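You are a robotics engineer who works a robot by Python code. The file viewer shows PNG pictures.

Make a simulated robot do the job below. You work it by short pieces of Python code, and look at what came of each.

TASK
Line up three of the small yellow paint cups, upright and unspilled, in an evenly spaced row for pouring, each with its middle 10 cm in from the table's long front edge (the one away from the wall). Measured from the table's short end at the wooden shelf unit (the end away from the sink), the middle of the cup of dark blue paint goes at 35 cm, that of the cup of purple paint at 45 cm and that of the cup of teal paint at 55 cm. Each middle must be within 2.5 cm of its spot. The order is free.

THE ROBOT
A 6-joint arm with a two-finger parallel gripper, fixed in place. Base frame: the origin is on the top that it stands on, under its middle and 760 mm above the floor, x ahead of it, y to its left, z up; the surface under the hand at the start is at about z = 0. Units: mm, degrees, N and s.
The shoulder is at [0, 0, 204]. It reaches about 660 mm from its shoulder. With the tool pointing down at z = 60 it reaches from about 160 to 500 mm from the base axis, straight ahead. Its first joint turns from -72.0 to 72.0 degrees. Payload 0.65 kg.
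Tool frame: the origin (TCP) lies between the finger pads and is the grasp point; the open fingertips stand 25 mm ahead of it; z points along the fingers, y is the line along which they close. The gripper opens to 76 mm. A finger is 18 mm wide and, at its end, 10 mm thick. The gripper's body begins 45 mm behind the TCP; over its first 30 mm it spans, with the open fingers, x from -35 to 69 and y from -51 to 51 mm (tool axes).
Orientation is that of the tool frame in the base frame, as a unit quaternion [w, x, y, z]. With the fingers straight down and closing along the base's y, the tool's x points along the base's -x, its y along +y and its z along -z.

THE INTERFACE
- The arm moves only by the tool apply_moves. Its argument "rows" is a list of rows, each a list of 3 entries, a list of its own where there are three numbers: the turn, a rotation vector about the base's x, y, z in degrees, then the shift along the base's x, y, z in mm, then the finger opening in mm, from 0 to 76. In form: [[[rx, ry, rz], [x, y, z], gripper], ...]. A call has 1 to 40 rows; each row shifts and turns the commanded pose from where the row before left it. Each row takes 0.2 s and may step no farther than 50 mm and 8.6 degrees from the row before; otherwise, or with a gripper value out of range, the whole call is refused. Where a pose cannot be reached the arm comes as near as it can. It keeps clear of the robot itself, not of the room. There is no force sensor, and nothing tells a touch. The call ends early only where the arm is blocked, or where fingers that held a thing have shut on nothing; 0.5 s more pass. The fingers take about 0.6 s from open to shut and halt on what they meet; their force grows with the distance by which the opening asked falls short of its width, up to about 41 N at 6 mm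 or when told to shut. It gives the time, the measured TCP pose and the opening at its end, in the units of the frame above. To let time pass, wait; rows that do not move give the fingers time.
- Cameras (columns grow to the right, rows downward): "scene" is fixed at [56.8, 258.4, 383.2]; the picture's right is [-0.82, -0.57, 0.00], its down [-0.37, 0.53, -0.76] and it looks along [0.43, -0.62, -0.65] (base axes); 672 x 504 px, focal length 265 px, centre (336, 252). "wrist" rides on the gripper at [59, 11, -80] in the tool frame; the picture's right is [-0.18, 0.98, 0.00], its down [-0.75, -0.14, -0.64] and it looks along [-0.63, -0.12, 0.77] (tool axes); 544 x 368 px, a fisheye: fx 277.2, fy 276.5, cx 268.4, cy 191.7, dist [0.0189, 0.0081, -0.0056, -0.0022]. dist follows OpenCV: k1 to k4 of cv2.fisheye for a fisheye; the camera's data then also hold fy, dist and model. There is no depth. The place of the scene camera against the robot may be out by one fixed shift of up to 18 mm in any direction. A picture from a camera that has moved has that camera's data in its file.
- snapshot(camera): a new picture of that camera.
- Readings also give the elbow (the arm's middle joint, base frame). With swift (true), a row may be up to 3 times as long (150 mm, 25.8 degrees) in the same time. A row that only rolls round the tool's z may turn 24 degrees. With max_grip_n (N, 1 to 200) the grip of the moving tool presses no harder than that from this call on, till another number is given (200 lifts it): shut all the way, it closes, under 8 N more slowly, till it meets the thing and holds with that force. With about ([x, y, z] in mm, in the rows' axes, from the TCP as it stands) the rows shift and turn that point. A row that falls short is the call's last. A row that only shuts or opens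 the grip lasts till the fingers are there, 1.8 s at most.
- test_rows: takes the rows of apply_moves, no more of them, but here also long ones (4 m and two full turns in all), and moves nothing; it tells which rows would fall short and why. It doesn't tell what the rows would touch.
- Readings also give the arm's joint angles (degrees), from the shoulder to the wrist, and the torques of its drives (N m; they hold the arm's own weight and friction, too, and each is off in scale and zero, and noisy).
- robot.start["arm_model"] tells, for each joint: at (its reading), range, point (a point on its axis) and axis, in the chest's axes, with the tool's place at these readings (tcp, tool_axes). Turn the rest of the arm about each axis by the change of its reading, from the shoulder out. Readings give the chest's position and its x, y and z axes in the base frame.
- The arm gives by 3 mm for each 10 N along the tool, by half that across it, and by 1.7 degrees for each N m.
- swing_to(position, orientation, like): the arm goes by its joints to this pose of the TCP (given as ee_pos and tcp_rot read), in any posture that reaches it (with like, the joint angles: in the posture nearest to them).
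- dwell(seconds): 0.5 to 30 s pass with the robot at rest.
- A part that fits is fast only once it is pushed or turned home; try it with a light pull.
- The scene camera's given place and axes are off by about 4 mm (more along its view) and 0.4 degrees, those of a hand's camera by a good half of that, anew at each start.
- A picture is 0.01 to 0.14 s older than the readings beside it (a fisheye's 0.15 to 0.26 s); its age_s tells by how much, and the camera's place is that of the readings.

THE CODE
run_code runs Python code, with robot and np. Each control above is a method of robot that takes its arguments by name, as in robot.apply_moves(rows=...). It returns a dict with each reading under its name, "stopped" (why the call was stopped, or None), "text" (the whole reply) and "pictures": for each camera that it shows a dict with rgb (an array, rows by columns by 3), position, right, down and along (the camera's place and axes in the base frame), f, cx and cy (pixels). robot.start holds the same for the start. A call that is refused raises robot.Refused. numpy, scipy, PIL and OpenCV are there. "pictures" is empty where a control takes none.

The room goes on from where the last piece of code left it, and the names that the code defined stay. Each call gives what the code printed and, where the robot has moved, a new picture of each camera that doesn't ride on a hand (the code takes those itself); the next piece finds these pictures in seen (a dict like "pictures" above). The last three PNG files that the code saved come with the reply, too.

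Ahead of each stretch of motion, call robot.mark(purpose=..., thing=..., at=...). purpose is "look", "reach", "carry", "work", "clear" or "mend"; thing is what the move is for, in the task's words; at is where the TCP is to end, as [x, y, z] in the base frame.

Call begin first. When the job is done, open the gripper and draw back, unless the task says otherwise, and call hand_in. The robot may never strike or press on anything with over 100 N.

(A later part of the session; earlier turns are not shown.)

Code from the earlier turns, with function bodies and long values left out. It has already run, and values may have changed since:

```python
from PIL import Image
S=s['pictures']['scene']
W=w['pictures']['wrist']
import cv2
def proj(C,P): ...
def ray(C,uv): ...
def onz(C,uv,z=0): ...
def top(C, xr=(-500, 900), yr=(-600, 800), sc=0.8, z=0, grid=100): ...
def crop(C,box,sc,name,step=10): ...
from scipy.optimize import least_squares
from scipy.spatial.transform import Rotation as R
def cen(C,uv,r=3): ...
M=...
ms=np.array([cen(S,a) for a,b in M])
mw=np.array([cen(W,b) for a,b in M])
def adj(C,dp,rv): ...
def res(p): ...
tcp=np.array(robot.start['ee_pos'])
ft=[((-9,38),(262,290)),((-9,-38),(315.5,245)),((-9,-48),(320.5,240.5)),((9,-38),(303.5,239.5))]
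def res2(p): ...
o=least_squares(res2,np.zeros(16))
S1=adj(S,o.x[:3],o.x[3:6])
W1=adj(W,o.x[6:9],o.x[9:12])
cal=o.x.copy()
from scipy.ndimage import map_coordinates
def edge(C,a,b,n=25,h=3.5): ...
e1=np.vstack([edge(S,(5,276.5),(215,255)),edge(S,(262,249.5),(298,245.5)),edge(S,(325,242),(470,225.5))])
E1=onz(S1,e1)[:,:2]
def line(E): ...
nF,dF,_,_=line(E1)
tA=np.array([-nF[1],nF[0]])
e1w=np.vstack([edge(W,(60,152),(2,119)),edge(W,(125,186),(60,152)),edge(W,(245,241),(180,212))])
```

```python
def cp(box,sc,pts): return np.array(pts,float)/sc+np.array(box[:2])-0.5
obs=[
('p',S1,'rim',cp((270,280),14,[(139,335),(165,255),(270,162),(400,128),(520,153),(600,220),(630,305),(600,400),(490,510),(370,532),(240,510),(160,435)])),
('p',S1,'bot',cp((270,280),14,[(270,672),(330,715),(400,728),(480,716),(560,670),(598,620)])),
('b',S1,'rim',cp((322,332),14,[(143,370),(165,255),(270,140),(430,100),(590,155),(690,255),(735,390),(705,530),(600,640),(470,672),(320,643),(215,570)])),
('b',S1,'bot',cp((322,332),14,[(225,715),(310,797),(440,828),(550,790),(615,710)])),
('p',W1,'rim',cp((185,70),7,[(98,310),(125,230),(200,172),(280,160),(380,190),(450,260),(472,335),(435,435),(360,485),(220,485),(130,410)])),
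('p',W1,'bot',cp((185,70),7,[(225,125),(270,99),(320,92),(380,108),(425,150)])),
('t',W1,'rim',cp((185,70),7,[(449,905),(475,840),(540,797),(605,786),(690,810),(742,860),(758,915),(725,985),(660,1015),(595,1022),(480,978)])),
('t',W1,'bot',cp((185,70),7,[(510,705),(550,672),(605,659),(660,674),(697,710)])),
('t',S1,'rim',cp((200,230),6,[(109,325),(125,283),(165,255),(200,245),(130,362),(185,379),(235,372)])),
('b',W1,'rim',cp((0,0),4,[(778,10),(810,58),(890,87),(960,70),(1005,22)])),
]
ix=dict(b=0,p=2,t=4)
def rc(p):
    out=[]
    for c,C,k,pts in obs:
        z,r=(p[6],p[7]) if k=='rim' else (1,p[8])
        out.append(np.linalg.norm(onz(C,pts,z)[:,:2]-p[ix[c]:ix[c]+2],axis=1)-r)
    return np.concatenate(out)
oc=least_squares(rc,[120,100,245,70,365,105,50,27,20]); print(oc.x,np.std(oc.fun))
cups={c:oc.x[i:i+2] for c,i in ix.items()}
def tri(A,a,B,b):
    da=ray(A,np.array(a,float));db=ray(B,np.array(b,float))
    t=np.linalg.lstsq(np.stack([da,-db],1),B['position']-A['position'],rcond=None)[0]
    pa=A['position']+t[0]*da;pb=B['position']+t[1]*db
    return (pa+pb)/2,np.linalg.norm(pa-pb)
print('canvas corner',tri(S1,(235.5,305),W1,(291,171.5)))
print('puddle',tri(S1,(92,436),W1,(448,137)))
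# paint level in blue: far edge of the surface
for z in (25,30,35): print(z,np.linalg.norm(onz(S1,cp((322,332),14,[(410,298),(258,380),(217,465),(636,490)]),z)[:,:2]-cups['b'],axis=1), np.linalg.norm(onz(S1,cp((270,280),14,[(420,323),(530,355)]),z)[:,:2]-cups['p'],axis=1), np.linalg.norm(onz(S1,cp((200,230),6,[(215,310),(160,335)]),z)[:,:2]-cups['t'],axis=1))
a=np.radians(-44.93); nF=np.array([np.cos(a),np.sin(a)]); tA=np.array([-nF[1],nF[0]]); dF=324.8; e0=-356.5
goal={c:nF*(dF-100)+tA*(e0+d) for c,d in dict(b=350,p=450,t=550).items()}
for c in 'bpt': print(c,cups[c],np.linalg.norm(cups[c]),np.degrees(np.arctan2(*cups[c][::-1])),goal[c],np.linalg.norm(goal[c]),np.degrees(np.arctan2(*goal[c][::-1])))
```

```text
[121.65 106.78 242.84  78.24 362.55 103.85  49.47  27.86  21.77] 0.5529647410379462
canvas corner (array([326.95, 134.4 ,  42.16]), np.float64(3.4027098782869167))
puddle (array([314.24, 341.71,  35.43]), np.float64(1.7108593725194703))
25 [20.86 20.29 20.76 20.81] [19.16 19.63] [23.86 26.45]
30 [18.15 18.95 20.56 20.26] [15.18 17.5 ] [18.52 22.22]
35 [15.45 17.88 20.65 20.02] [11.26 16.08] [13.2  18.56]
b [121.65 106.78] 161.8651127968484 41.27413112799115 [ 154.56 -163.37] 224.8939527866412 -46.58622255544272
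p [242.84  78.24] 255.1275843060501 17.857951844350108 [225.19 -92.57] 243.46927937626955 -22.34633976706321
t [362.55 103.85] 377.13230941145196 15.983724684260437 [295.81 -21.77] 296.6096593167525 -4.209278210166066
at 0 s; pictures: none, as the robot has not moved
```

```python
def rounded(pts,rad):
    pts=[np.array(p,float) for p in pts]; out=[pts[0]]
    if np.isscalar(rad): rad=[rad]*(len(pts)-2)
    for i in range(1,len(pts)-1):
        a,b,c=pts[i-1:i+2]; la=np.linalg.norm(b-a); lc=np.linalg.norm(c-b)
        r=rad[i-1]; r=(r,r) if np.isscalar(r) else r
        ra=min(r[0],la*(1 if i==1 else .5)); rb=min(r[1],lc*(1 if i==len(pts)-2 else .5))
        p0=b+(a-b)/la*ra; p2=b+(c-b)/lc*rb
        for t in np.linspace(0,1,25): out.append((1-t)**2*p0+2*t*(1-t)*b+t*t*p2)
    out.append(pts[-1]); return np.array(out)
def mkrows(pts,rad,grip,v=180,acc=350,dyaw=0,yawfrac=1.0):
    P=rounded(pts,rad); s=np.r_[0,np.cumsum(np.linalg.norm(np.diff(P,axis=0),axis=1))]; L=s[-1]
    v=min(v,np.sqrt(L*acc)); ta=v/acc; T=L/v+ta; n=int(np.ceil(T/0.2))
    tt=np.linspace(0,T,2000); u=np.clip(np.minimum(tt,T-tt)/ta,0,1); vv=0.5*u+0.5*(0.5-0.5*np.cos(np.pi*u)); ss=np.cumsum(vv); ss=(ss-ss[0])/(ss[-1]-ss[0])*L
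    sk=np.interp(np.linspace(0,T,n+1),tt,ss)
    Q=np.stack([np.interp(sk,s,P[:,i]) for i in range(3)],1)
    Y=dyaw*np.clip(sk/L/yawfrac,0,1)
    return [[[0,0,float(y)],[float(x) for x in d],float(grip)] for y,d in zip(np.diff(Y),np.diff(Q,axis=0))]
def P3(xy,z): return np.array([xy[0],xy[1],z],float)
ZG=42
cmd=np.array(robot.start['ee_pos'])
def testwp(wps,yaw):
    rows=[];p=cmd.copy()
    for i,q in enumerate(wps):
        rows.append([[0,0,yaw if i==0 else 0],[float(x) for x in q-p],76]);p=q
    print(robot.test_rows(rows=rows)['text'])
for c in 'tp':
    testwp([P3(cups[c],110),P3(cups[c],ZG),P3(cups[c],100),P3(goal[c],100),P3(goal[c],ZG),P3(goal[c],110)],-30)
c='b'
testwp([P3(cups[c]*1.2,110),P3(cups[c],100),P3(cups[c],80),P3(cups[c],ZG),P3(cups[c],80),P3((180,0),85),P3(goal[c],85),P3(goal[c],ZG),P3(goal[c],160)],-30)
```

```text
every row is in reach
every row is in reach
would fall short: row 4 (row 4: the arm would meet the robot's body; short by 26.0 mm and 0.0 degrees; another posture of the arm reaches the last pose)
at 0 s; pictures: scene
```

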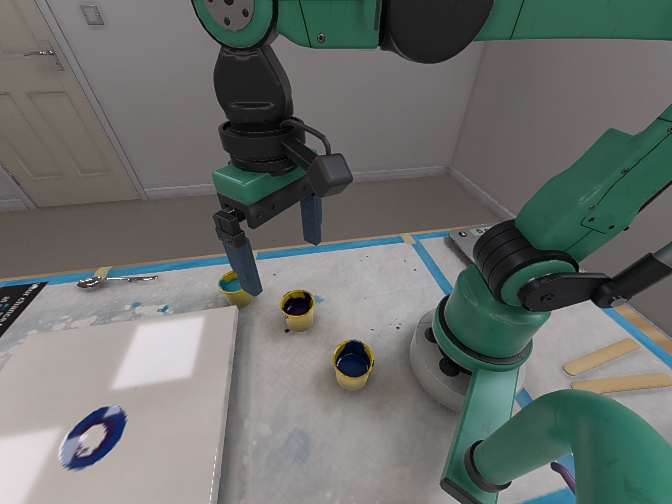

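```python
R0=R.from_quat([0,1,0,0])
def ori(yaw,lean=0,az=0):
    # lean>0: fingers point toward the base (hand stands farther out), about the tangent at azimuth az
    ax=np.array([-np.sin(np.radians(az)),np.cos(np.radians(az)),0])
    return R.from_rotvec(ax*np.radians(lean))*R.from_euler('z',yaw,degrees=True)*R0
cmdR=R0
def testposes(ps):
    rows=[];p=cmd.copy();r=cmdR
    for q,rr in ps:
        rows.append([[float(x) for x in (rr*r.inv()).as_rotvec(degrees=True)],[float(x) for x in q-p],76]);p=q;r=rr
    return robot.test_rows(rows=rows)['text']
for yaw in (-60,-45,-15,0,20,41,70):
    r=ori(yaw); print(yaw,testposes([(P3(cups['b']*1.2,130),r),(P3(cups['b'],100),r),(P3(cups['b'],ZG),r)]))
for yaw,lean in ((41,10),(41,20),(-30,5),(-30,10),(0,5)):
    r=ori(yaw,lean,41); print(yaw,lean,r.apply([0,0,1]),testposes([(P3(cups['b']*1.2,130),r),(P3(cups['b'],100),r),(P3(cups['b'],ZG),r)]))
```

```text
-60 would fall short: row 3 (row 3: the arm would meet the robot's body; short by 23.0 mm and 0.0 degrees; no clear posture reaches the last pose from here; it does with the tool turned by [-7.0, 13.0, 0.0] degrees about the base axes)
-45 would fall short: row 3 (row 3: the arm would meet the robot's body; short by 24.0 mm and 0.0 degrees; no clear posture reaches the last pose from here; it does with the tool turned by [-11.0, 11.0, 0.0] degrees about the base axes)
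-15 would fall short: row 3 (row 3: the arm would meet the robot's body; short by 27.0 mm and 0.0 degrees; no clear posture reaches the last pose from here; it does with the tool turned by [-14.0, 4.0, 0.0] degrees about the base axes)
0 would fall short: row 3 (row 3: the arm would meet the robot's body; short by 27.0 mm and 0.0 degrees; no clear posture reaches the last pose from here; it does with the tool turned by [-11.0, 11.0, 0.0] degrees about the base axes)
20 would fall short: row 3 (row 3: the arm would meet the robot's body; short by 27.0 mm and 0.0 degrees; no clear posture reaches the last pose from here; it does with the tool turned by [-14.0, 6.0, 0.0] degrees about the base axes)
41 would fall short: row 3 (row 3: the arm would meet the robot's body; short by 25.0 mm and 0.0 degrees; no clear posture reaches the last pose from here; it does with the tool turned by [-10.0, 11.0, 0.0] degrees about the base axes)
70 would fall short: row 3 (row 3: the arm would meet the robot's body; short by 25.0 mm and 0.0 degrees; no clear posture reaches the last pose from here; it does with the tool turned by [-14.0, 5.0, 0.0] degrees about the base axes)
41 10 [-0.13 -0.11 -0.98] every row is in reach
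41 20 [-0.26 -0.22 -0.94] every row is in reach
-30 5 [-0.07 -0.06 -1.  ] every row is in reach
-30 10 [-0.13 -0.11 -0.98] every row is in reach
0 5 [-0.07 -0.06 -1.  ] every row is in reach
at 0 s; pictures: scene
```

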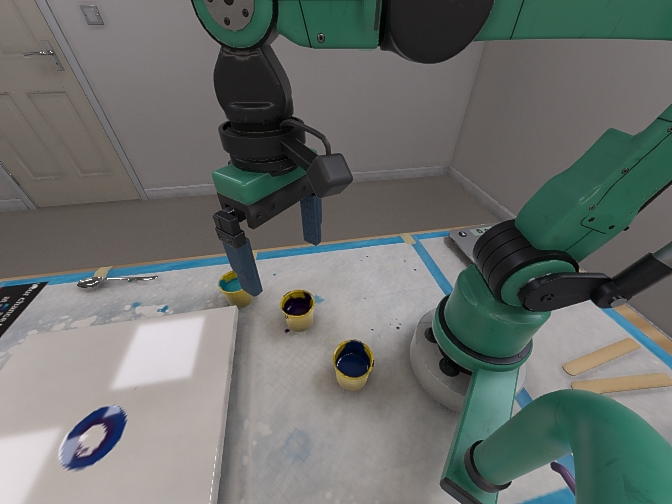

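```python
def plan(pts,rad,grip,r1=None,v=180,acc=350,f0=0.0,f1=1.0,r0=None):
    r0=cmdR if r0 is None else r0; r1=r0 if r1 is None else r1
    P=rounded(pts,rad); s=np.r_[0,np.cumsum(np.linalg.norm(np.diff(P,axis=0),axis=1))]; L=s[-1]
    v=min(v,np.sqrt(L*acc)); ta=v/acc; T=L/v+ta; n=int(np.ceil(T/0.2))
    tt=np.linspace(0,T,2000); u=np.clip(np.minimum(tt,T-tt)/ta,0,1); vv=0.5*u+0.5*(0.5-0.5*np.cos(np.pi*u)); ss=np.cumsum(vv); ss=(ss-ss[0])/(ss[-1]-ss[0])*L
    sk=np.interp(np.linspace(0,T,n+1),tt,ss)
    Q=np.stack([np.interp(sk,s,P[:,i]) for i in range(3)],1)
    F=np.clip((sk/L-f0)/(f1-f0),0,1); rv=(r1*r0.inv()).as_rotvec(degrees=True)
    return [[[float(x) for x in rv*f],[float(x) for x in d],float(grip)] for f,d in zip(np.diff(F),np.diff(Q,axis=0))]
def go(rows,**k):
    global cmd,cmdR,last
    last=robot.apply_moves(rows=rows,**k)
    for r in rows: cmd=cmd+np.array(r[1]); cmdR=R.from_rotvec(r[0],degrees=True)*cmdR
    q=last['tcp_rot']; e=(R.from_quat([q[1],q[2],q[3],q[0]])*cmdR.inv()).as_rotvec(degrees=True)
    print('t',last['time_s'],'stopped',last['stopped'],'pos',last['ee_pos'],'cmd',cmd,'roterr',e,'w',last['width'],'q',last['joint angles'],'tq',last['joint torques'])
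    return last
def oy(yaw,lean=0): return ori(yaw,lean,yaw)
Rb=oy(25,10); Rbg=oy(-25,10); zb=Rb.apply([0,0,1]); print(zb,Rb.apply([0,1,0]))
# the rim (z=48.5) is to lie on the tool axis
def tcp_for(xy,Rr,z=ZG):
    d=Rr.apply([0,0,1]); return P3(xy,48.5)+d*(z-48.5)/d[2]
gb=tcp_for(cups['b'],Rb); pre=tcp_for(cups['b'],Rb,95); print(gb,pre)
r1=plan([cmd,tcp_for(cups['b'],Rb,135),pre],[(80,35)],76,Rb,f1=0.95)
r2=plan([pre,gb-[2,2,0]],[],76,r0=Rb)
eb=tcp_for(goal['b'],Rbg)
r3=plan([gb-[2,2,0],P3(gb[:2]+[4,3],108),P3((205,0),112),P3(eb,108),eb],[(40,45),(90,90),(55,45)],0,Rbg,v=160,acc=250,f0=.08,f1=.9,r0=Rb)
print(len(r1),len(r2),len(r3)); print(robot.test_rows(rows=r1+r2+r3)['text'])
```

```text
[-0.16 -0.07 -0.98] [-0.42  0.91 -0.  ]
[120.61 106.29  42.  ] [129.08 110.24  95.  ]
7 4 16
every row is in reach
at 0 s; pictures: scene
```

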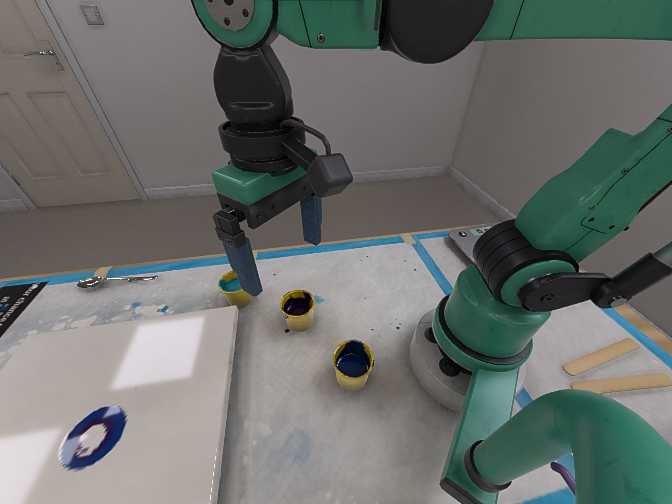

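```python
robot.mark(purpose='reach',thing='cup of dark blue paint',at=[float(x) for x in gb])
go(r1)
def wcal(Wp):
    # mount correction found at the start, carried along with the camera
    A0=np.stack([W[k] for k in('right','down','along')],1); A=np.stack([Wp[k] for k in('right','down','along')],1); T=A@A0.T
    return adj(Wp,T@cal[6:9],T@cal[9:12])
def scal(Sp): return adj(Sp,cal[:3],cal[3:6])
def over(C,name,circles,sc=2):
    im=np.ascontiguousarray(np.array(Image.fromarray(C['rgb']).resize((C['rgb'].shape[1]*sc,C['rgb'].shape[0]*sc),Image.BICUBIC)))
    a=np.linspace(0,2*np.pi,36,endpoint=False)
    for xy,z,r in circles:
        uv=proj(C,np.stack([xy[0]+r*np.cos(a),xy[1]+r*np.sin(a),z+0*a],1))
        for u,v in uv:
            if u>-100: cv2.circle(im,(int((u+.5)*sc),int((v+.5)*sc)),1,(255,0,0),-1)
    Image.fromarray(im).save(name)
def look(places):
    global Wn,Sn
    Wn=wcal(robot.snapshot(camera='wrist')['pictures']['wrist']); Sn=scal(robot.snapshot(camera='scene')['pictures']['scene'])
    cs=[(p,49.5,27.8) for p in places]
    over(Wn,'w.png',cs); over(Sn,'s.png',cs)
look(cups.values()); W2=Wn; S2=Sn
```

```text
t 1.8 stopped None pos [127.4, 110.0, 94.2] cmd [129.08 110.24  95.  ] roterr [-0.15  0.07 -0.07] w 75.9 q [-38.3, -12.2, 0.0, 135.7, 2.2, 99.8, 13.5] tq [0.05, -2.01, -0.65, -5.21, -0.01, 0.15, -0.02]
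at 2 s; pictures: scene, w.png, s.png
```

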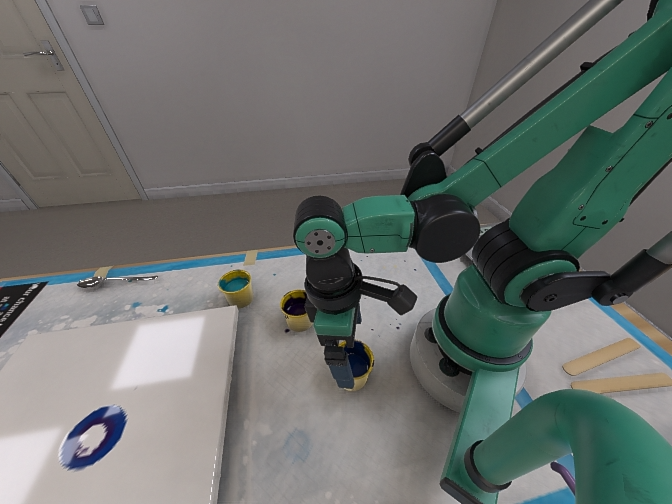

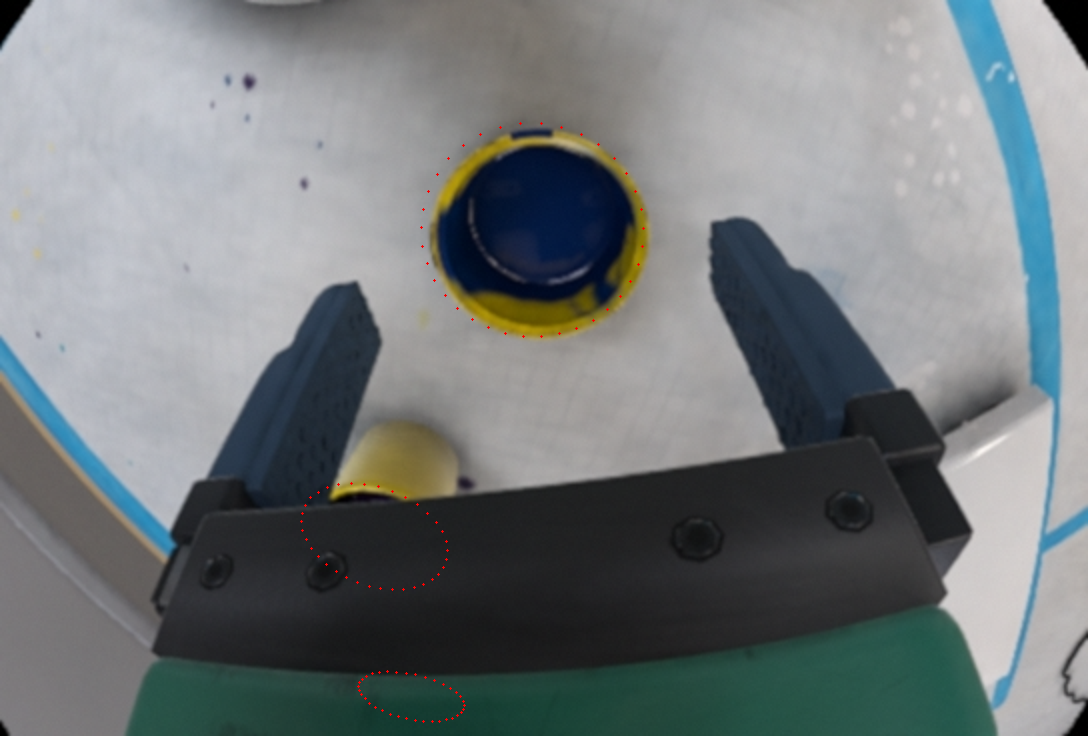

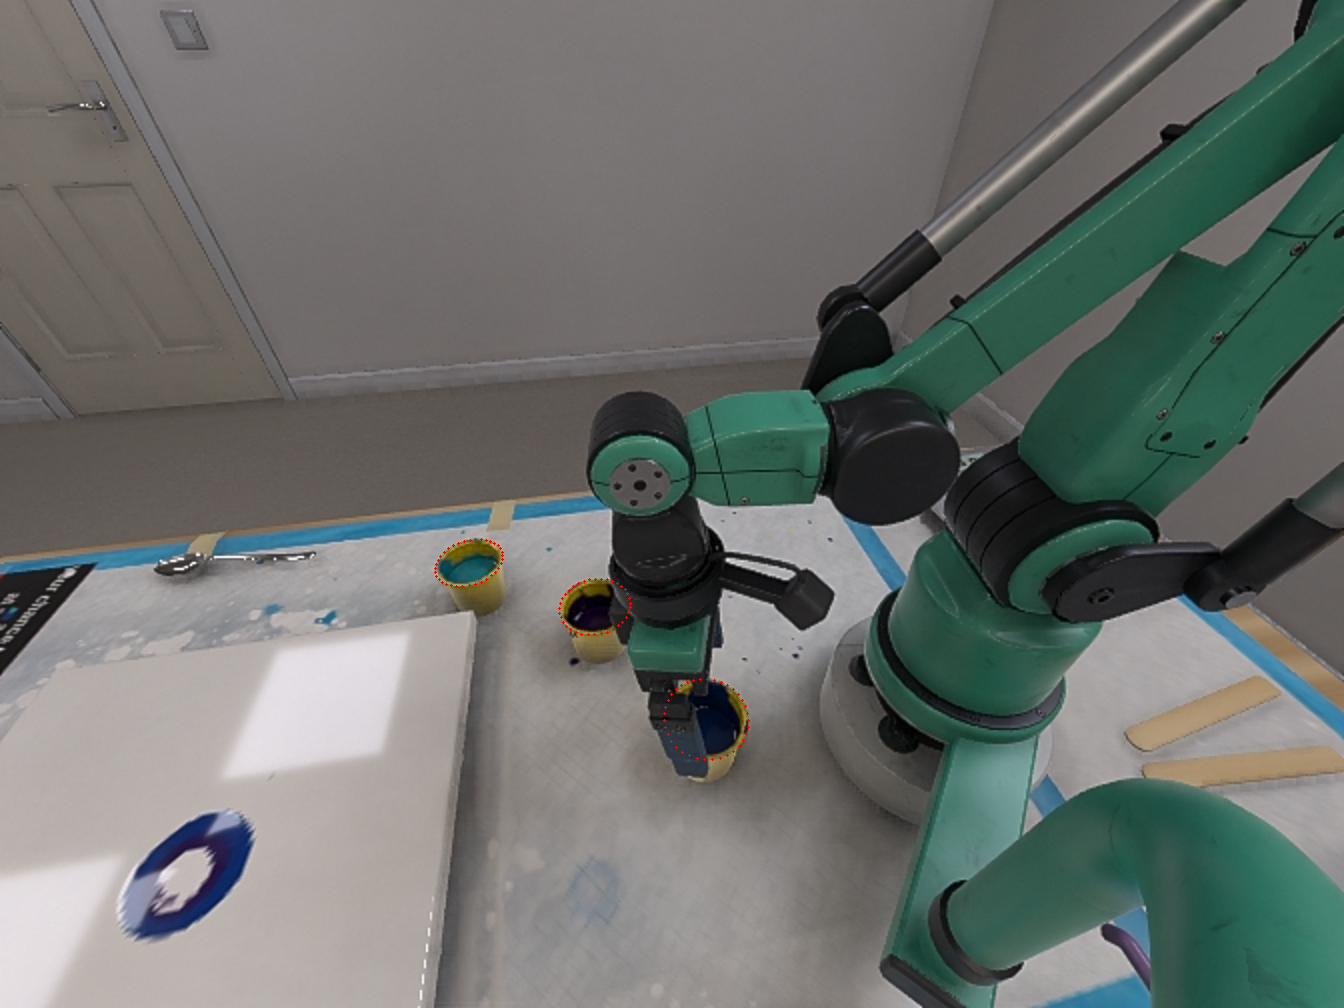

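```python
W2raw=robot.snapshot(camera='wrist')['pictures']['wrist']
m2={7:(124.2,40.7),6:(151.7,91.7),9:(123.2,58.7),10:(105.7,51.7),8:(92.7,133.7),2:(18.7,166.7),3:(30.7,173.7)}
i2=list(m2); mw2=np.array([cen(W2raw,m2[i]) for i in i2])
rim2=cp((0,0),2,[(431,238),(445,183),(485,143),(540,128),(595,143),(635,185),(649,238),(632,295),(590,328),(540,338),(480,322),(445,286)])
A0=np.stack([W[k] for k in('right','down','along')],1)
def wc(Wp,p):
    T=np.stack([Wp[k] for k in('right','down','along')],1)@A0.T
    return adj(Wp,T@p[6:9],T@p[9:12])
def res3(p):
    s=adj(S,p[:3],p[3:6]); w=wc(W,p); w2=adj(wc(W2raw,p),p[16:19],p[19:22]); c=p[22:31]
    out=[res2(p[:16]),((proj(w2,onz(w,mw[i2],p[12]))-mw2)/0.5).ravel(),p[16:19]/0.6,p[19:22]/0.12]
    for cc,C,k,pts in obs+[('b',None,'rim',rim2)]:
        C2=w2 if C is None else (w if C.get('model') else s)
        z,r=(c[6],c[7]) if k=='rim' else (p[12]+.5,c[8])
        out.append((np.linalg.norm(onz(C2,pts,z)[:,:2]-c[ix[cc]:ix[cc]+2],axis=1)-r)/0.7)
    return np.concatenate(out)
o3=least_squares(res3,np.r_[cal,np.zeros(6),oc.x]); print(o3.x,np.std(o3.fun)); print(np.sqrt(np.diag(np.linalg.inv(o3.jac.T@o3.jac))))
cal=o3.x[:16].copy(); S1b=scal(S); W1b=wcal(W)
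cups={c:o3.x[22+i:24+i] for c,i in ix.items()}
print(line(onz(S1b,e1)[:,:2]),line(onz(W1b,e1w)[:,:2]))
nF,dF,_,_=line(onz(W1b,e1w)[:,:2]); tA=np.array([-nF[1],nF[0]])
endpx=np.array([(624,303.5),(648,322),(670.5,340),(580,268.5)]); print(onz(S1b,endpx)[:,:2]@tA)
```

```text
[-16.55   5.52   0.56   0.18   0.22  -0.22   0.64   1.55   0.46   0.19   0.     0.05   0.75  -0.46   0.11  -0.35  -0.42  -0.67   0.54  -0.1    0.02
  -0.06 120.2  108.47 241.4   79.86 361.28 105.38  49.55  27.84  21.95] 0.6681289669511837
[1.4  1.41 1.52 0.14 0.15 0.16 1.08 1.08 1.14 0.12 0.13 0.16 0.92 0.66 0.65 0.66 0.47 0.48 0.51 0.1  0.11 0.09 1.04 1.05 1.08 1.08 1.43 1.21 0.98
 0.16 0.33]
(array([ 0.71, -0.71]), np.float64(321.1459608732492), np.float64(1.8017609916177706), np.float64(-45.101224168655264)) (array([ 0.71, -0.71]), np.float64(321.6585166515171), np.float64(0.3125579137644965), np.float64(-45.04600422763105))
[-354.76 -355.94 -355.6  -354.93]
at 2 s; pictures: none, as the robot has not moved
```

```python
dF=322.0; e0=-356.0
goal={c:nF*(dF-100)+tA*(e0+d) for c,d in dict(b=350,p=450,t=550).items()}; print(goal)
gb=tcp_for(cups['b'],Rb)+[0.7,0,0]
robot.mark(purpose='reach',thing='cup of dark blue paint',at=[float(x) for x in gb])
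Z=lambda g:[[0,0,0],[0,0,0],g]
go(plan([cmd,gb],[],76,v=120,acc=300)+[Z(0)],max_grip_n=9)
look(cups.values())
```

```text
{'b': array([ 152.61, -161.34]), 'p': array([223.37, -90.69]), 't': array([294.14, -20.04])}
t 5.3 stopped None pos [119.2, 108.4, 41.4] cmd [119.86 107.99  42.  ] roterr [-0.02 -0.02 -0.08] w 52.8 q [-39.7, 12.5, 0.0, 166.7, 2.5, 99.7, 15.0] tq [0.27, -2.52, -0.68, -2.87, -0.02, 0.17, -0.08]
at 5 s; pictures: scene, w.png, s.png
```

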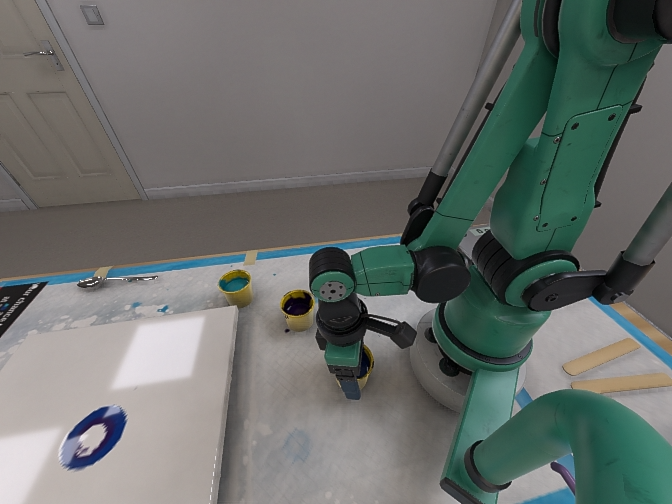

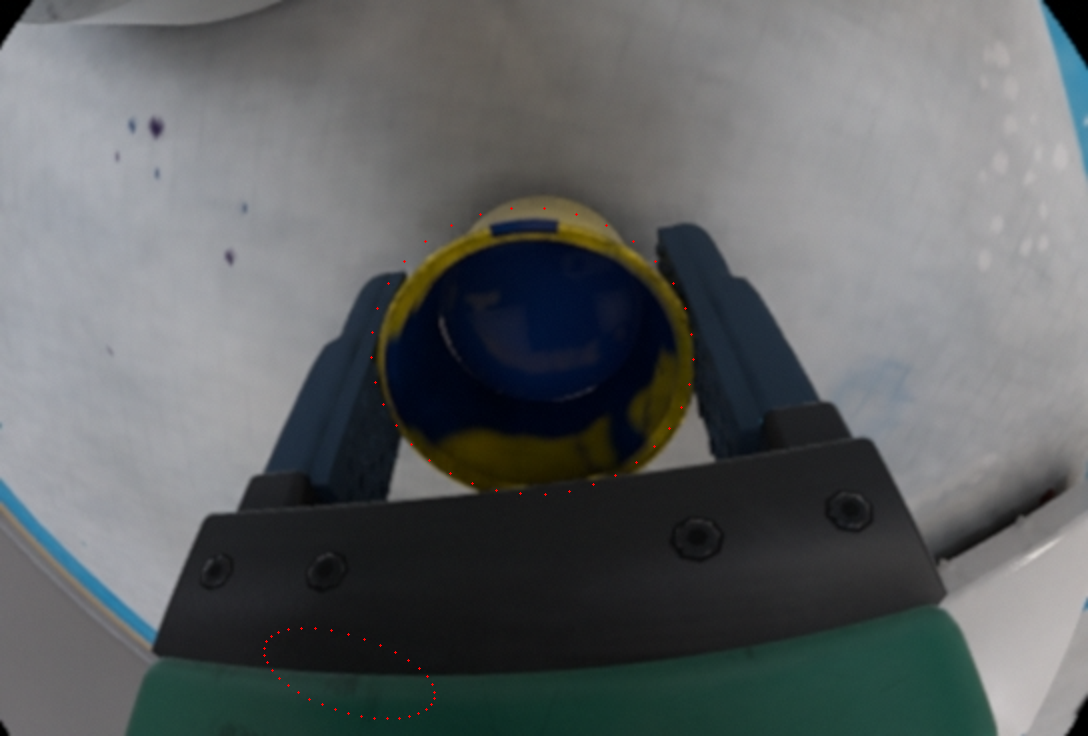

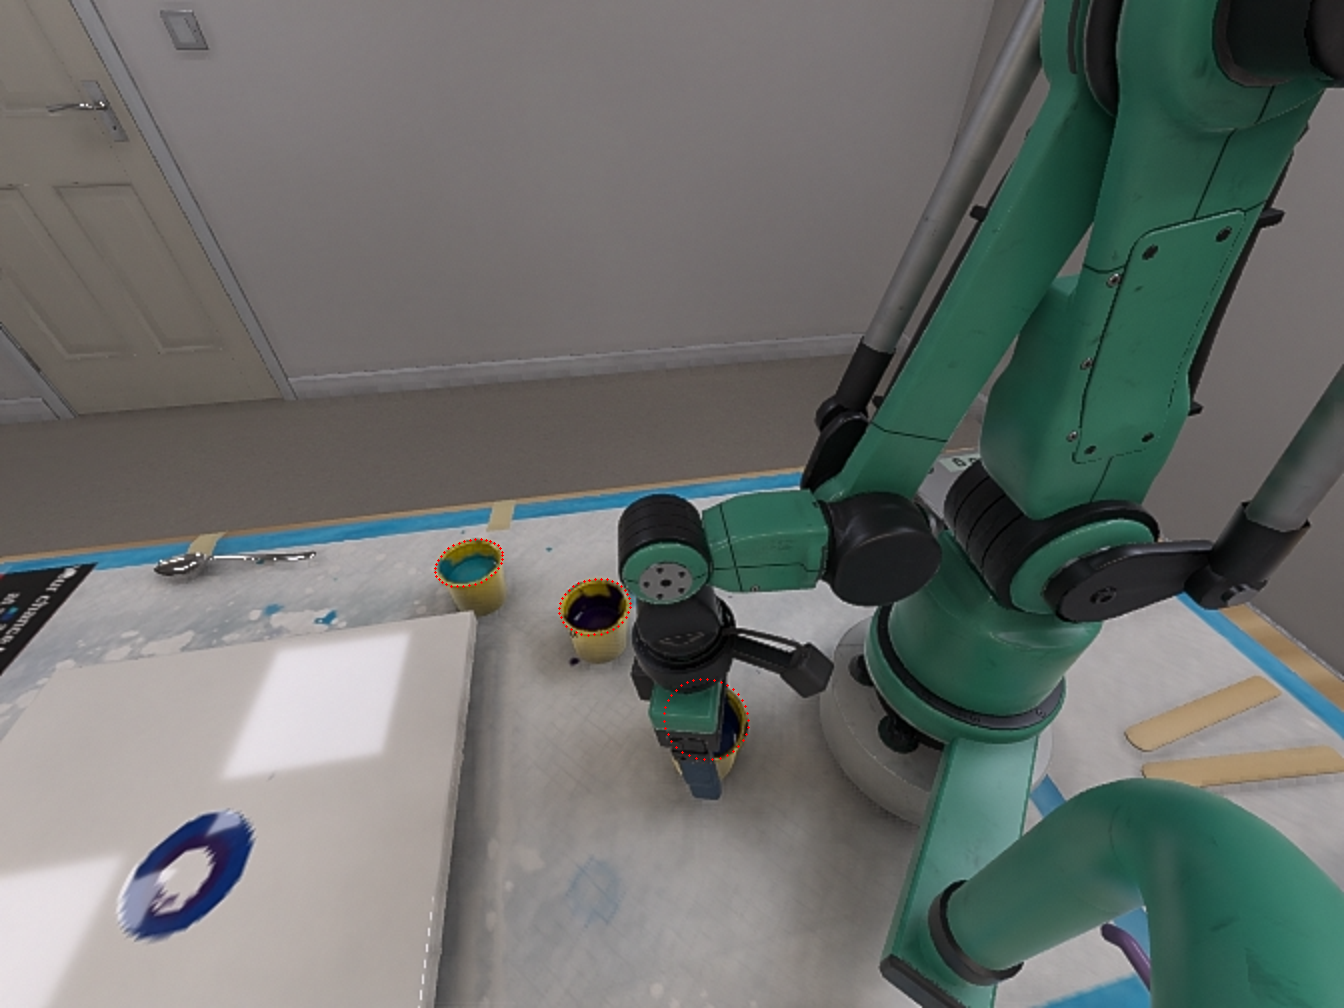

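```python
Wg=Wn
eb=tcp_for(goal['b'],Rbg)
rows=plan([cmd,P3(cmd[:2]+[6,4],100),P3((195,0),104),P3(eb,100),eb],[(40,45),(90,90),(55,40)],0,Rbg,v=150,acc=200,f0=.08,f1=.9)
print(len(rows),robot.test_rows(rows=rows)['text'])
robot.mark(purpose='carry',thing='cup of dark blue paint',at=[float(x) for x in eb])
go(rows)
look([goal['b'],cups['p'],cups['t']])
```

```text
17 every row is in reach
t 9.1 stopped None pos [151.6, -160.5, 39.8] cmd [ 151.57 -160.86   42.  ] roterr [ 0.09 -0.14 -0.18] w 52.8 q [44.3, 21.5, 0.0, 158.1, -3.3, 99.4, -19.4] tq [-0.16, -3.22, -0.6, -2.36, -0.08, 0.11, -0.02]
at 9 s; pictures: scene, w.png, s.png
```

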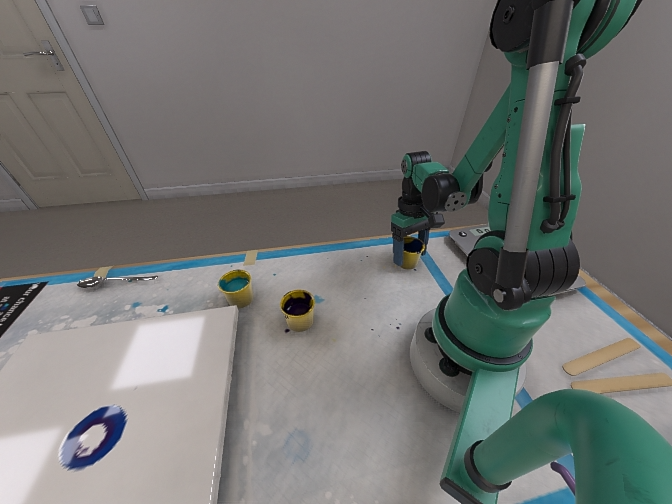

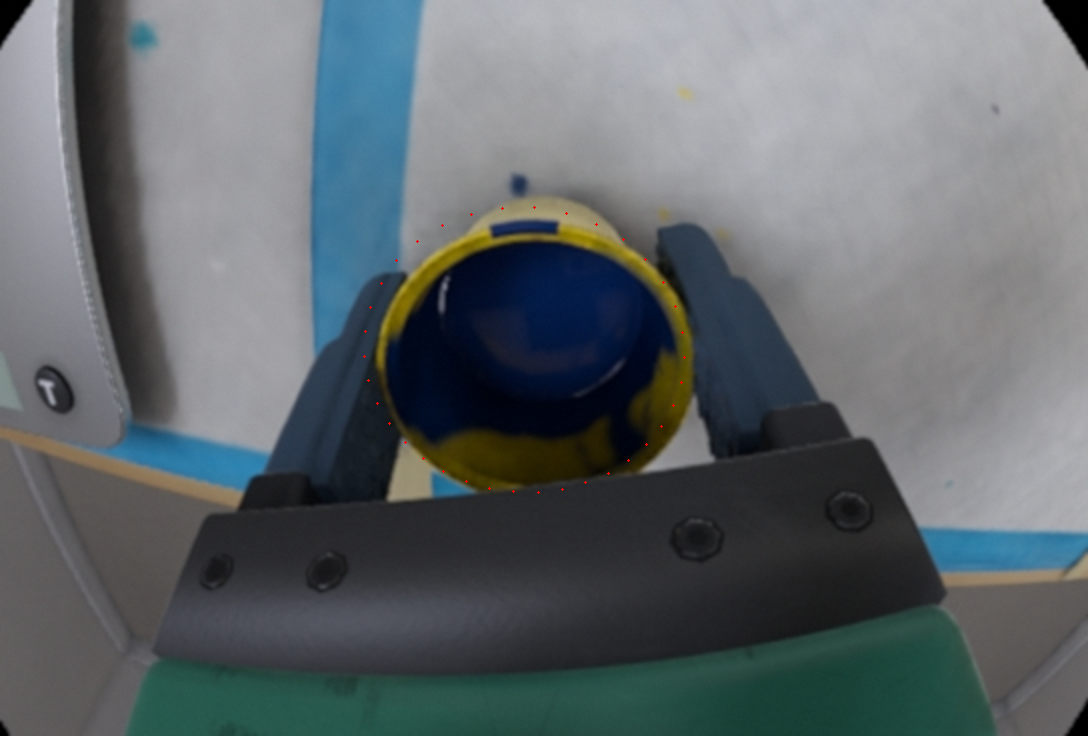

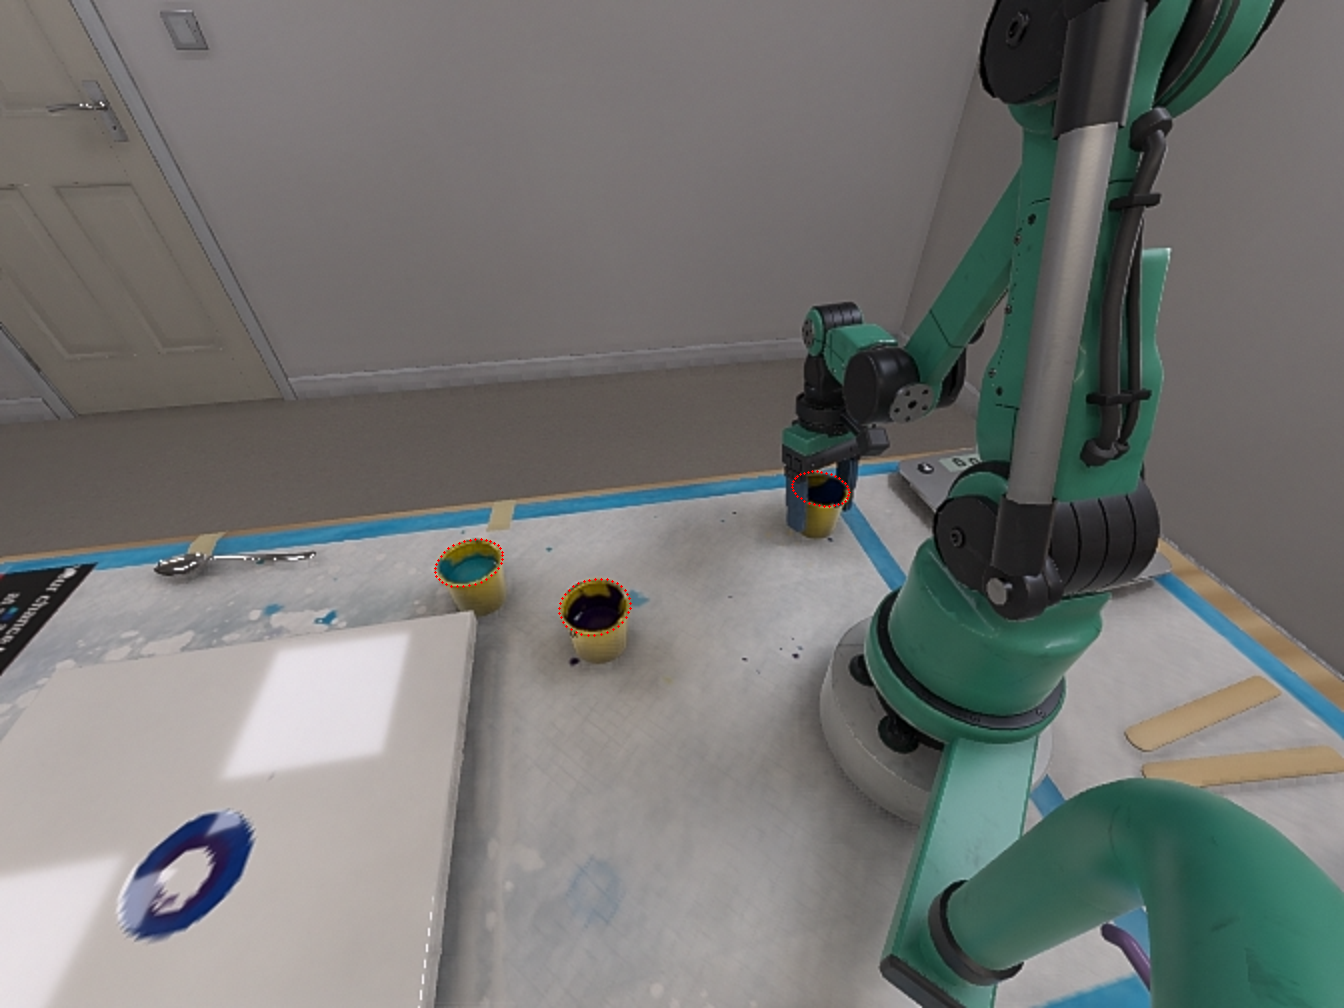

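```python
up=tcp_for(goal['b'],Rbg,92)
Rp=oy(-10,0); gp=P3(cups['p']+[0.7,0],ZG)
ra=[Z(76)]+plan([cmd,up],[],76,v=150,acc=400)
rb=plan([up,P3(gp,118),gp],[(70,38)],76,Rp,v=220,acc=350,f1=0.7)
print(len(ra),len(rb),robot.test_rows(rows=ra+rb)['text'])
robot.mark(purpose='clear',thing='cup of dark blue paint',at=[float(x) for x in up])
r=go(ra)
if r['stopped'] is None and r['width']>74:
    robot.mark(purpose='reach',thing='cup of purple paint',at=[float(x) for x in gp])
    go(rb+[Z(0)])
look([goal['b'],cups['p'],cups['t']])
```

```text
5 11 every row is in reach
t 11.0 stopped None pos [159.0, -164.4, 92.2] cmd [ 159.56 -164.58   92.  ] roterr [ 0.09 -0.14 -0.18] w 75.9 q [43.6, 6.0, 0.0, 137.8, -3.2, 99.4, -18.7] tq [0.63, -3.05, -0.66, -4.46, -0.09, 0.14, -0.11]
t 15.5 stopped None pos [242.2, 79.5, 40.5] cmd [242.1   79.86  42.  ] roterr [ 0.23 -0.02  0.02] w 53.1 q [-17.9, 21.7, 0.0, 156.3, 0.2, 90.0, 27.9] tq [0.24, -3.73, -0.59, -3.69, -0.02, 0.07, -0.07]
at 16 s; pictures: scene, w.png, s.png
```

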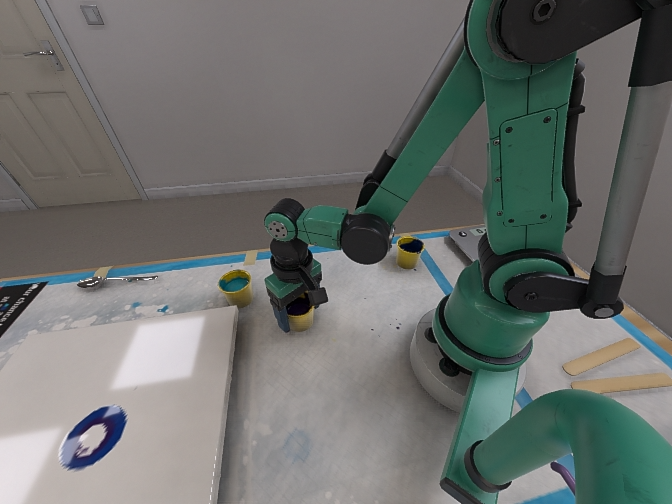

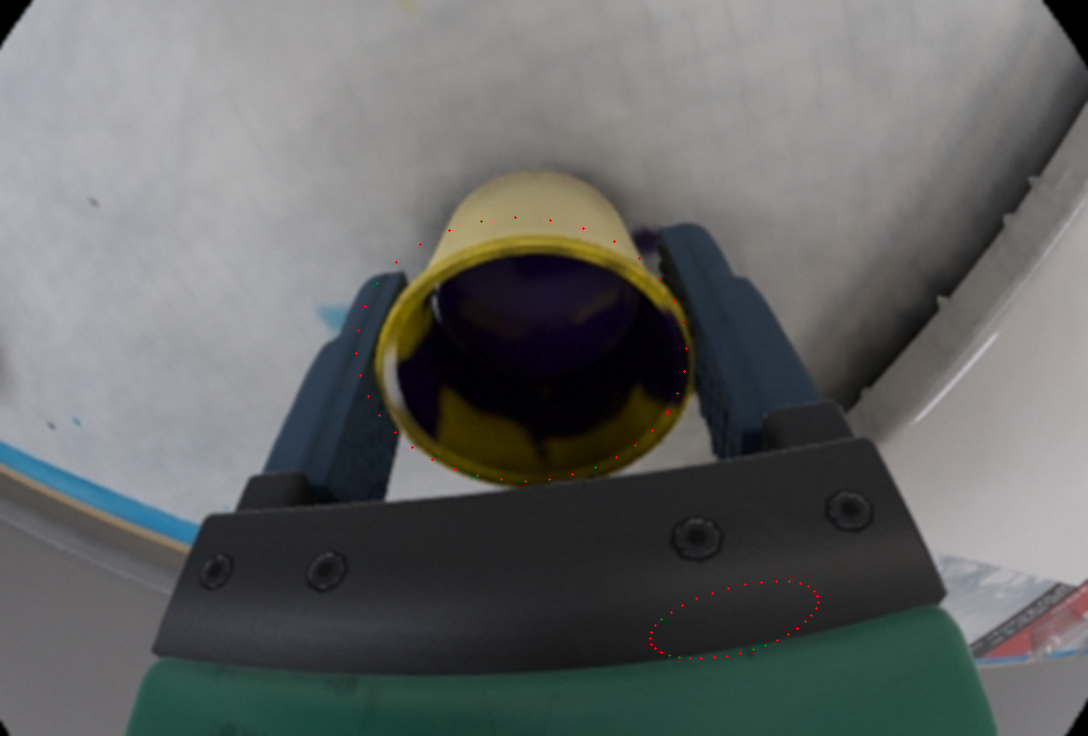

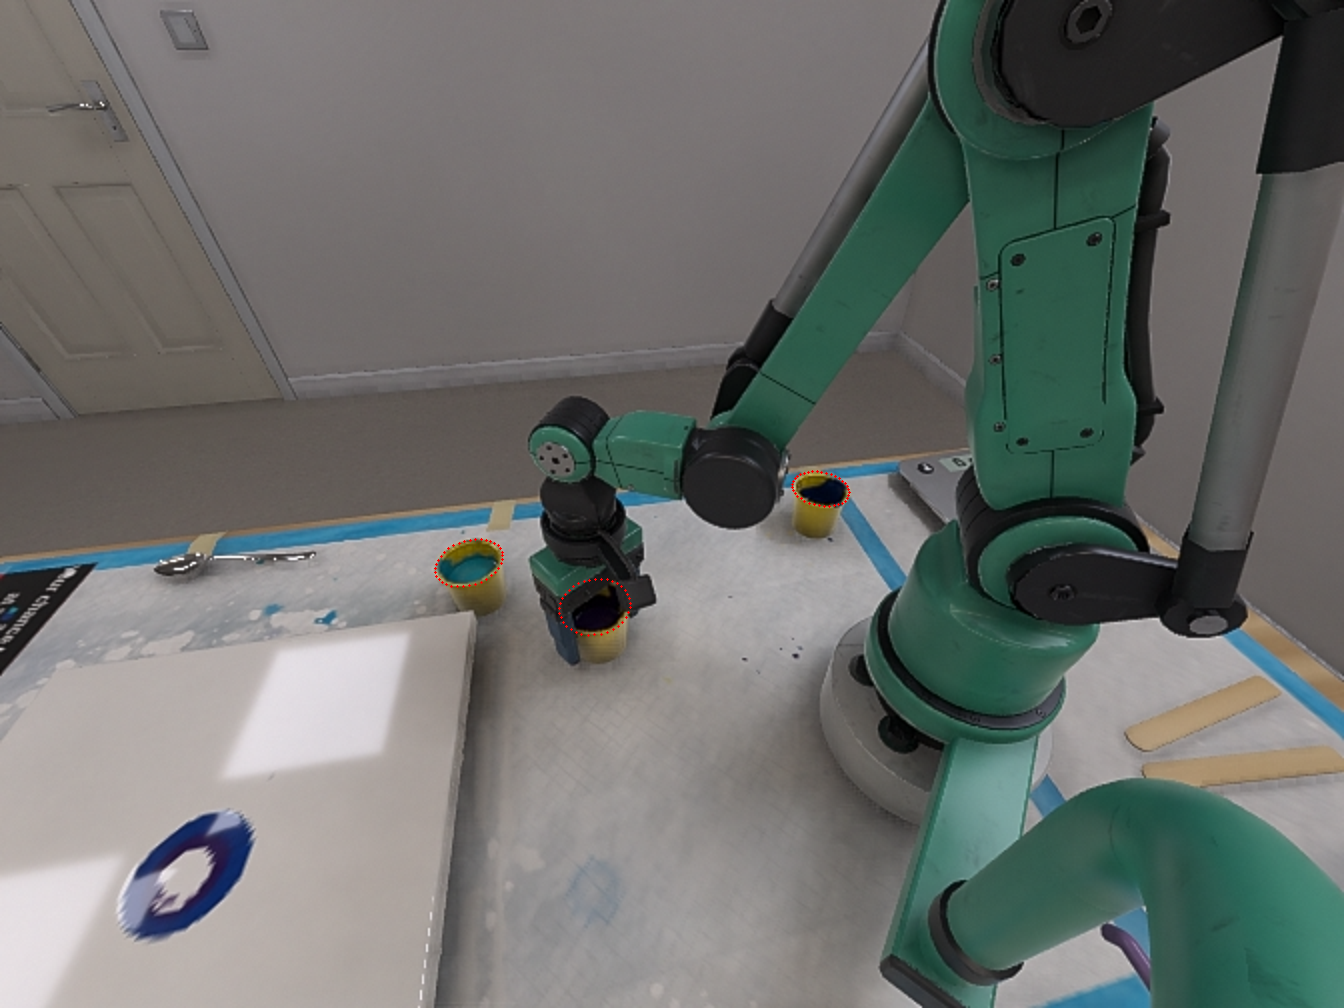

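```python
ep=P3(goal['p'],ZG)
rows=plan([cmd,P3(cmd,85),P3(ep,85),ep],[(35,60),(60,33)],0,v=140,acc=200)
print(len(rows),robot.test_rows(rows=rows)['text'])
robot.mark(purpose='carry',thing='cup of purple paint',at=[float(x) for x in ep])
go(rows)
look([goal['b'],goal['p'],cups['t']])
```

```text
12 every row is in reach
t 18.3 stopped None pos [223.4, -90.5, 41.6] cmd [223.37 -90.69  42.  ] roterr [ 0.23 -0.02  0.02] w 53.3 q [22.3, 19.4, 0.0, 158.1, 0.2, 90.1, -12.3] tq [-0.17, -3.24, -0.6, -3.31, -0.04, 0.11, -0.02]
at 18 s; pictures: scene, w.png, s.png
```

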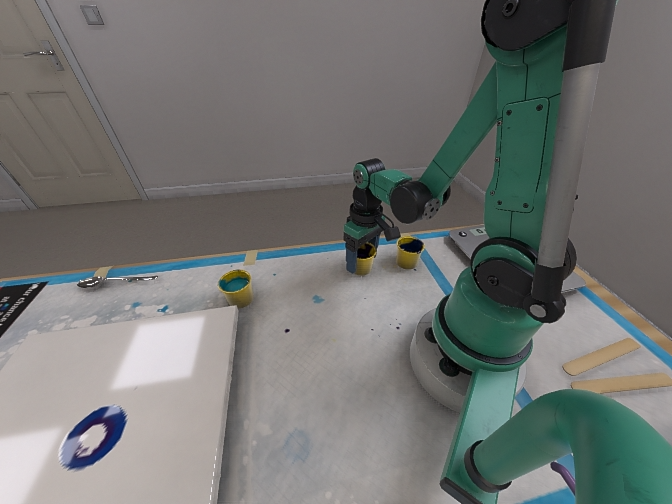

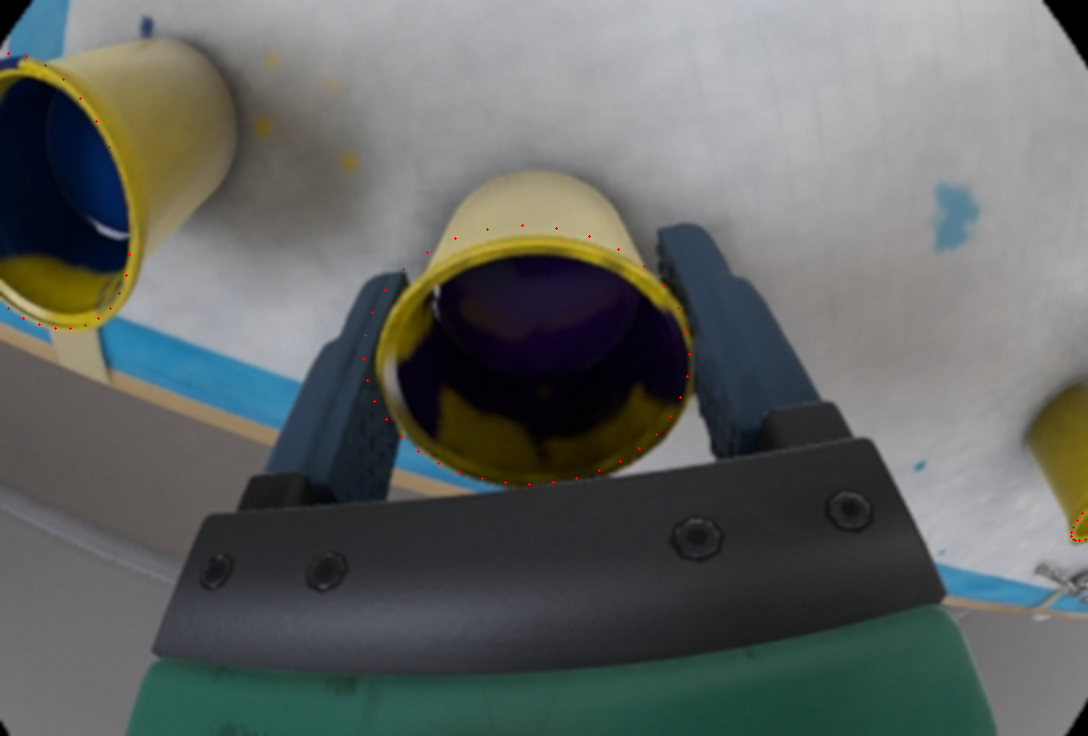

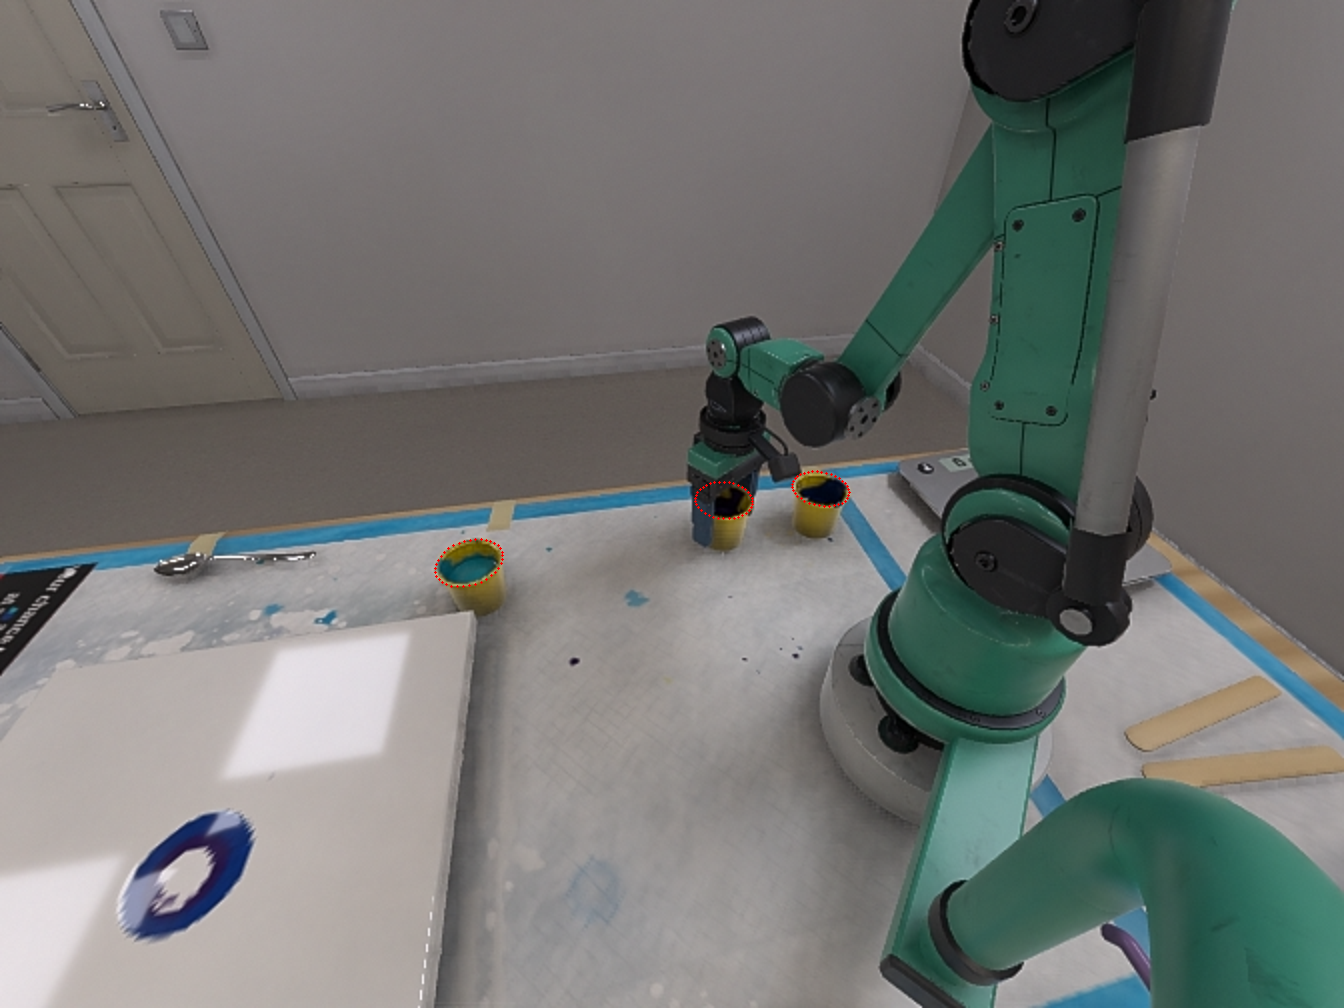

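```python
up=P3(goal['p'],92)
Rt=oy(-35,0); gt=P3(cups['t']+[0.7,0],ZG)
ra=[Z(76)]+plan([cmd,up],[],76,v=150,acc=400)
rb=plan([up,P3(gt,118),gt],[(70,38)],76,Rt,v=210,acc=320,f1=0.7)
print(len(ra),len(rb),robot.test_rows(rows=ra+rb)['text'])
robot.mark(purpose='clear',thing='cup of purple paint',at=[float(x) for x in up])
r=go(ra)
if r['stopped'] is None and r['width']>74:
    robot.mark(purpose='reach',thing='cup of teal paint',at=[float(x) for x in gt])
    go(rb+[Z(0)])
look([goal['b'],goal['p'],cups['t']])
```

```text
5 11 every row is in reach
t 20.1 stopped None pos [222.2, -90.0, 90.9] cmd [223.37 -90.69  92.  ] roterr [ 0.23 -0.02  0.02] w 75.9 q [22.2, 1.4, 0.0, 137.2, 0.2, 90.1, -12.2] tq [0.68, -3.21, -0.68, -5.26, -0.04, 0.04, -0.13]
t 24.6 stopped None pos [361.9, 106.1, 41.1] cmd [361.98 105.38  42.  ] roterr [ 0.01 -0.36 -0.38] w 53.6 q [-16.4, 42.9, 0.0, 135.7, -0.1, 89.8, 51.6] tq [0.31, -5.89, -0.56, -5.16, -0.05, 0.07, -0.06]
at 25 s; pictures: scene, w.png, s.png
```

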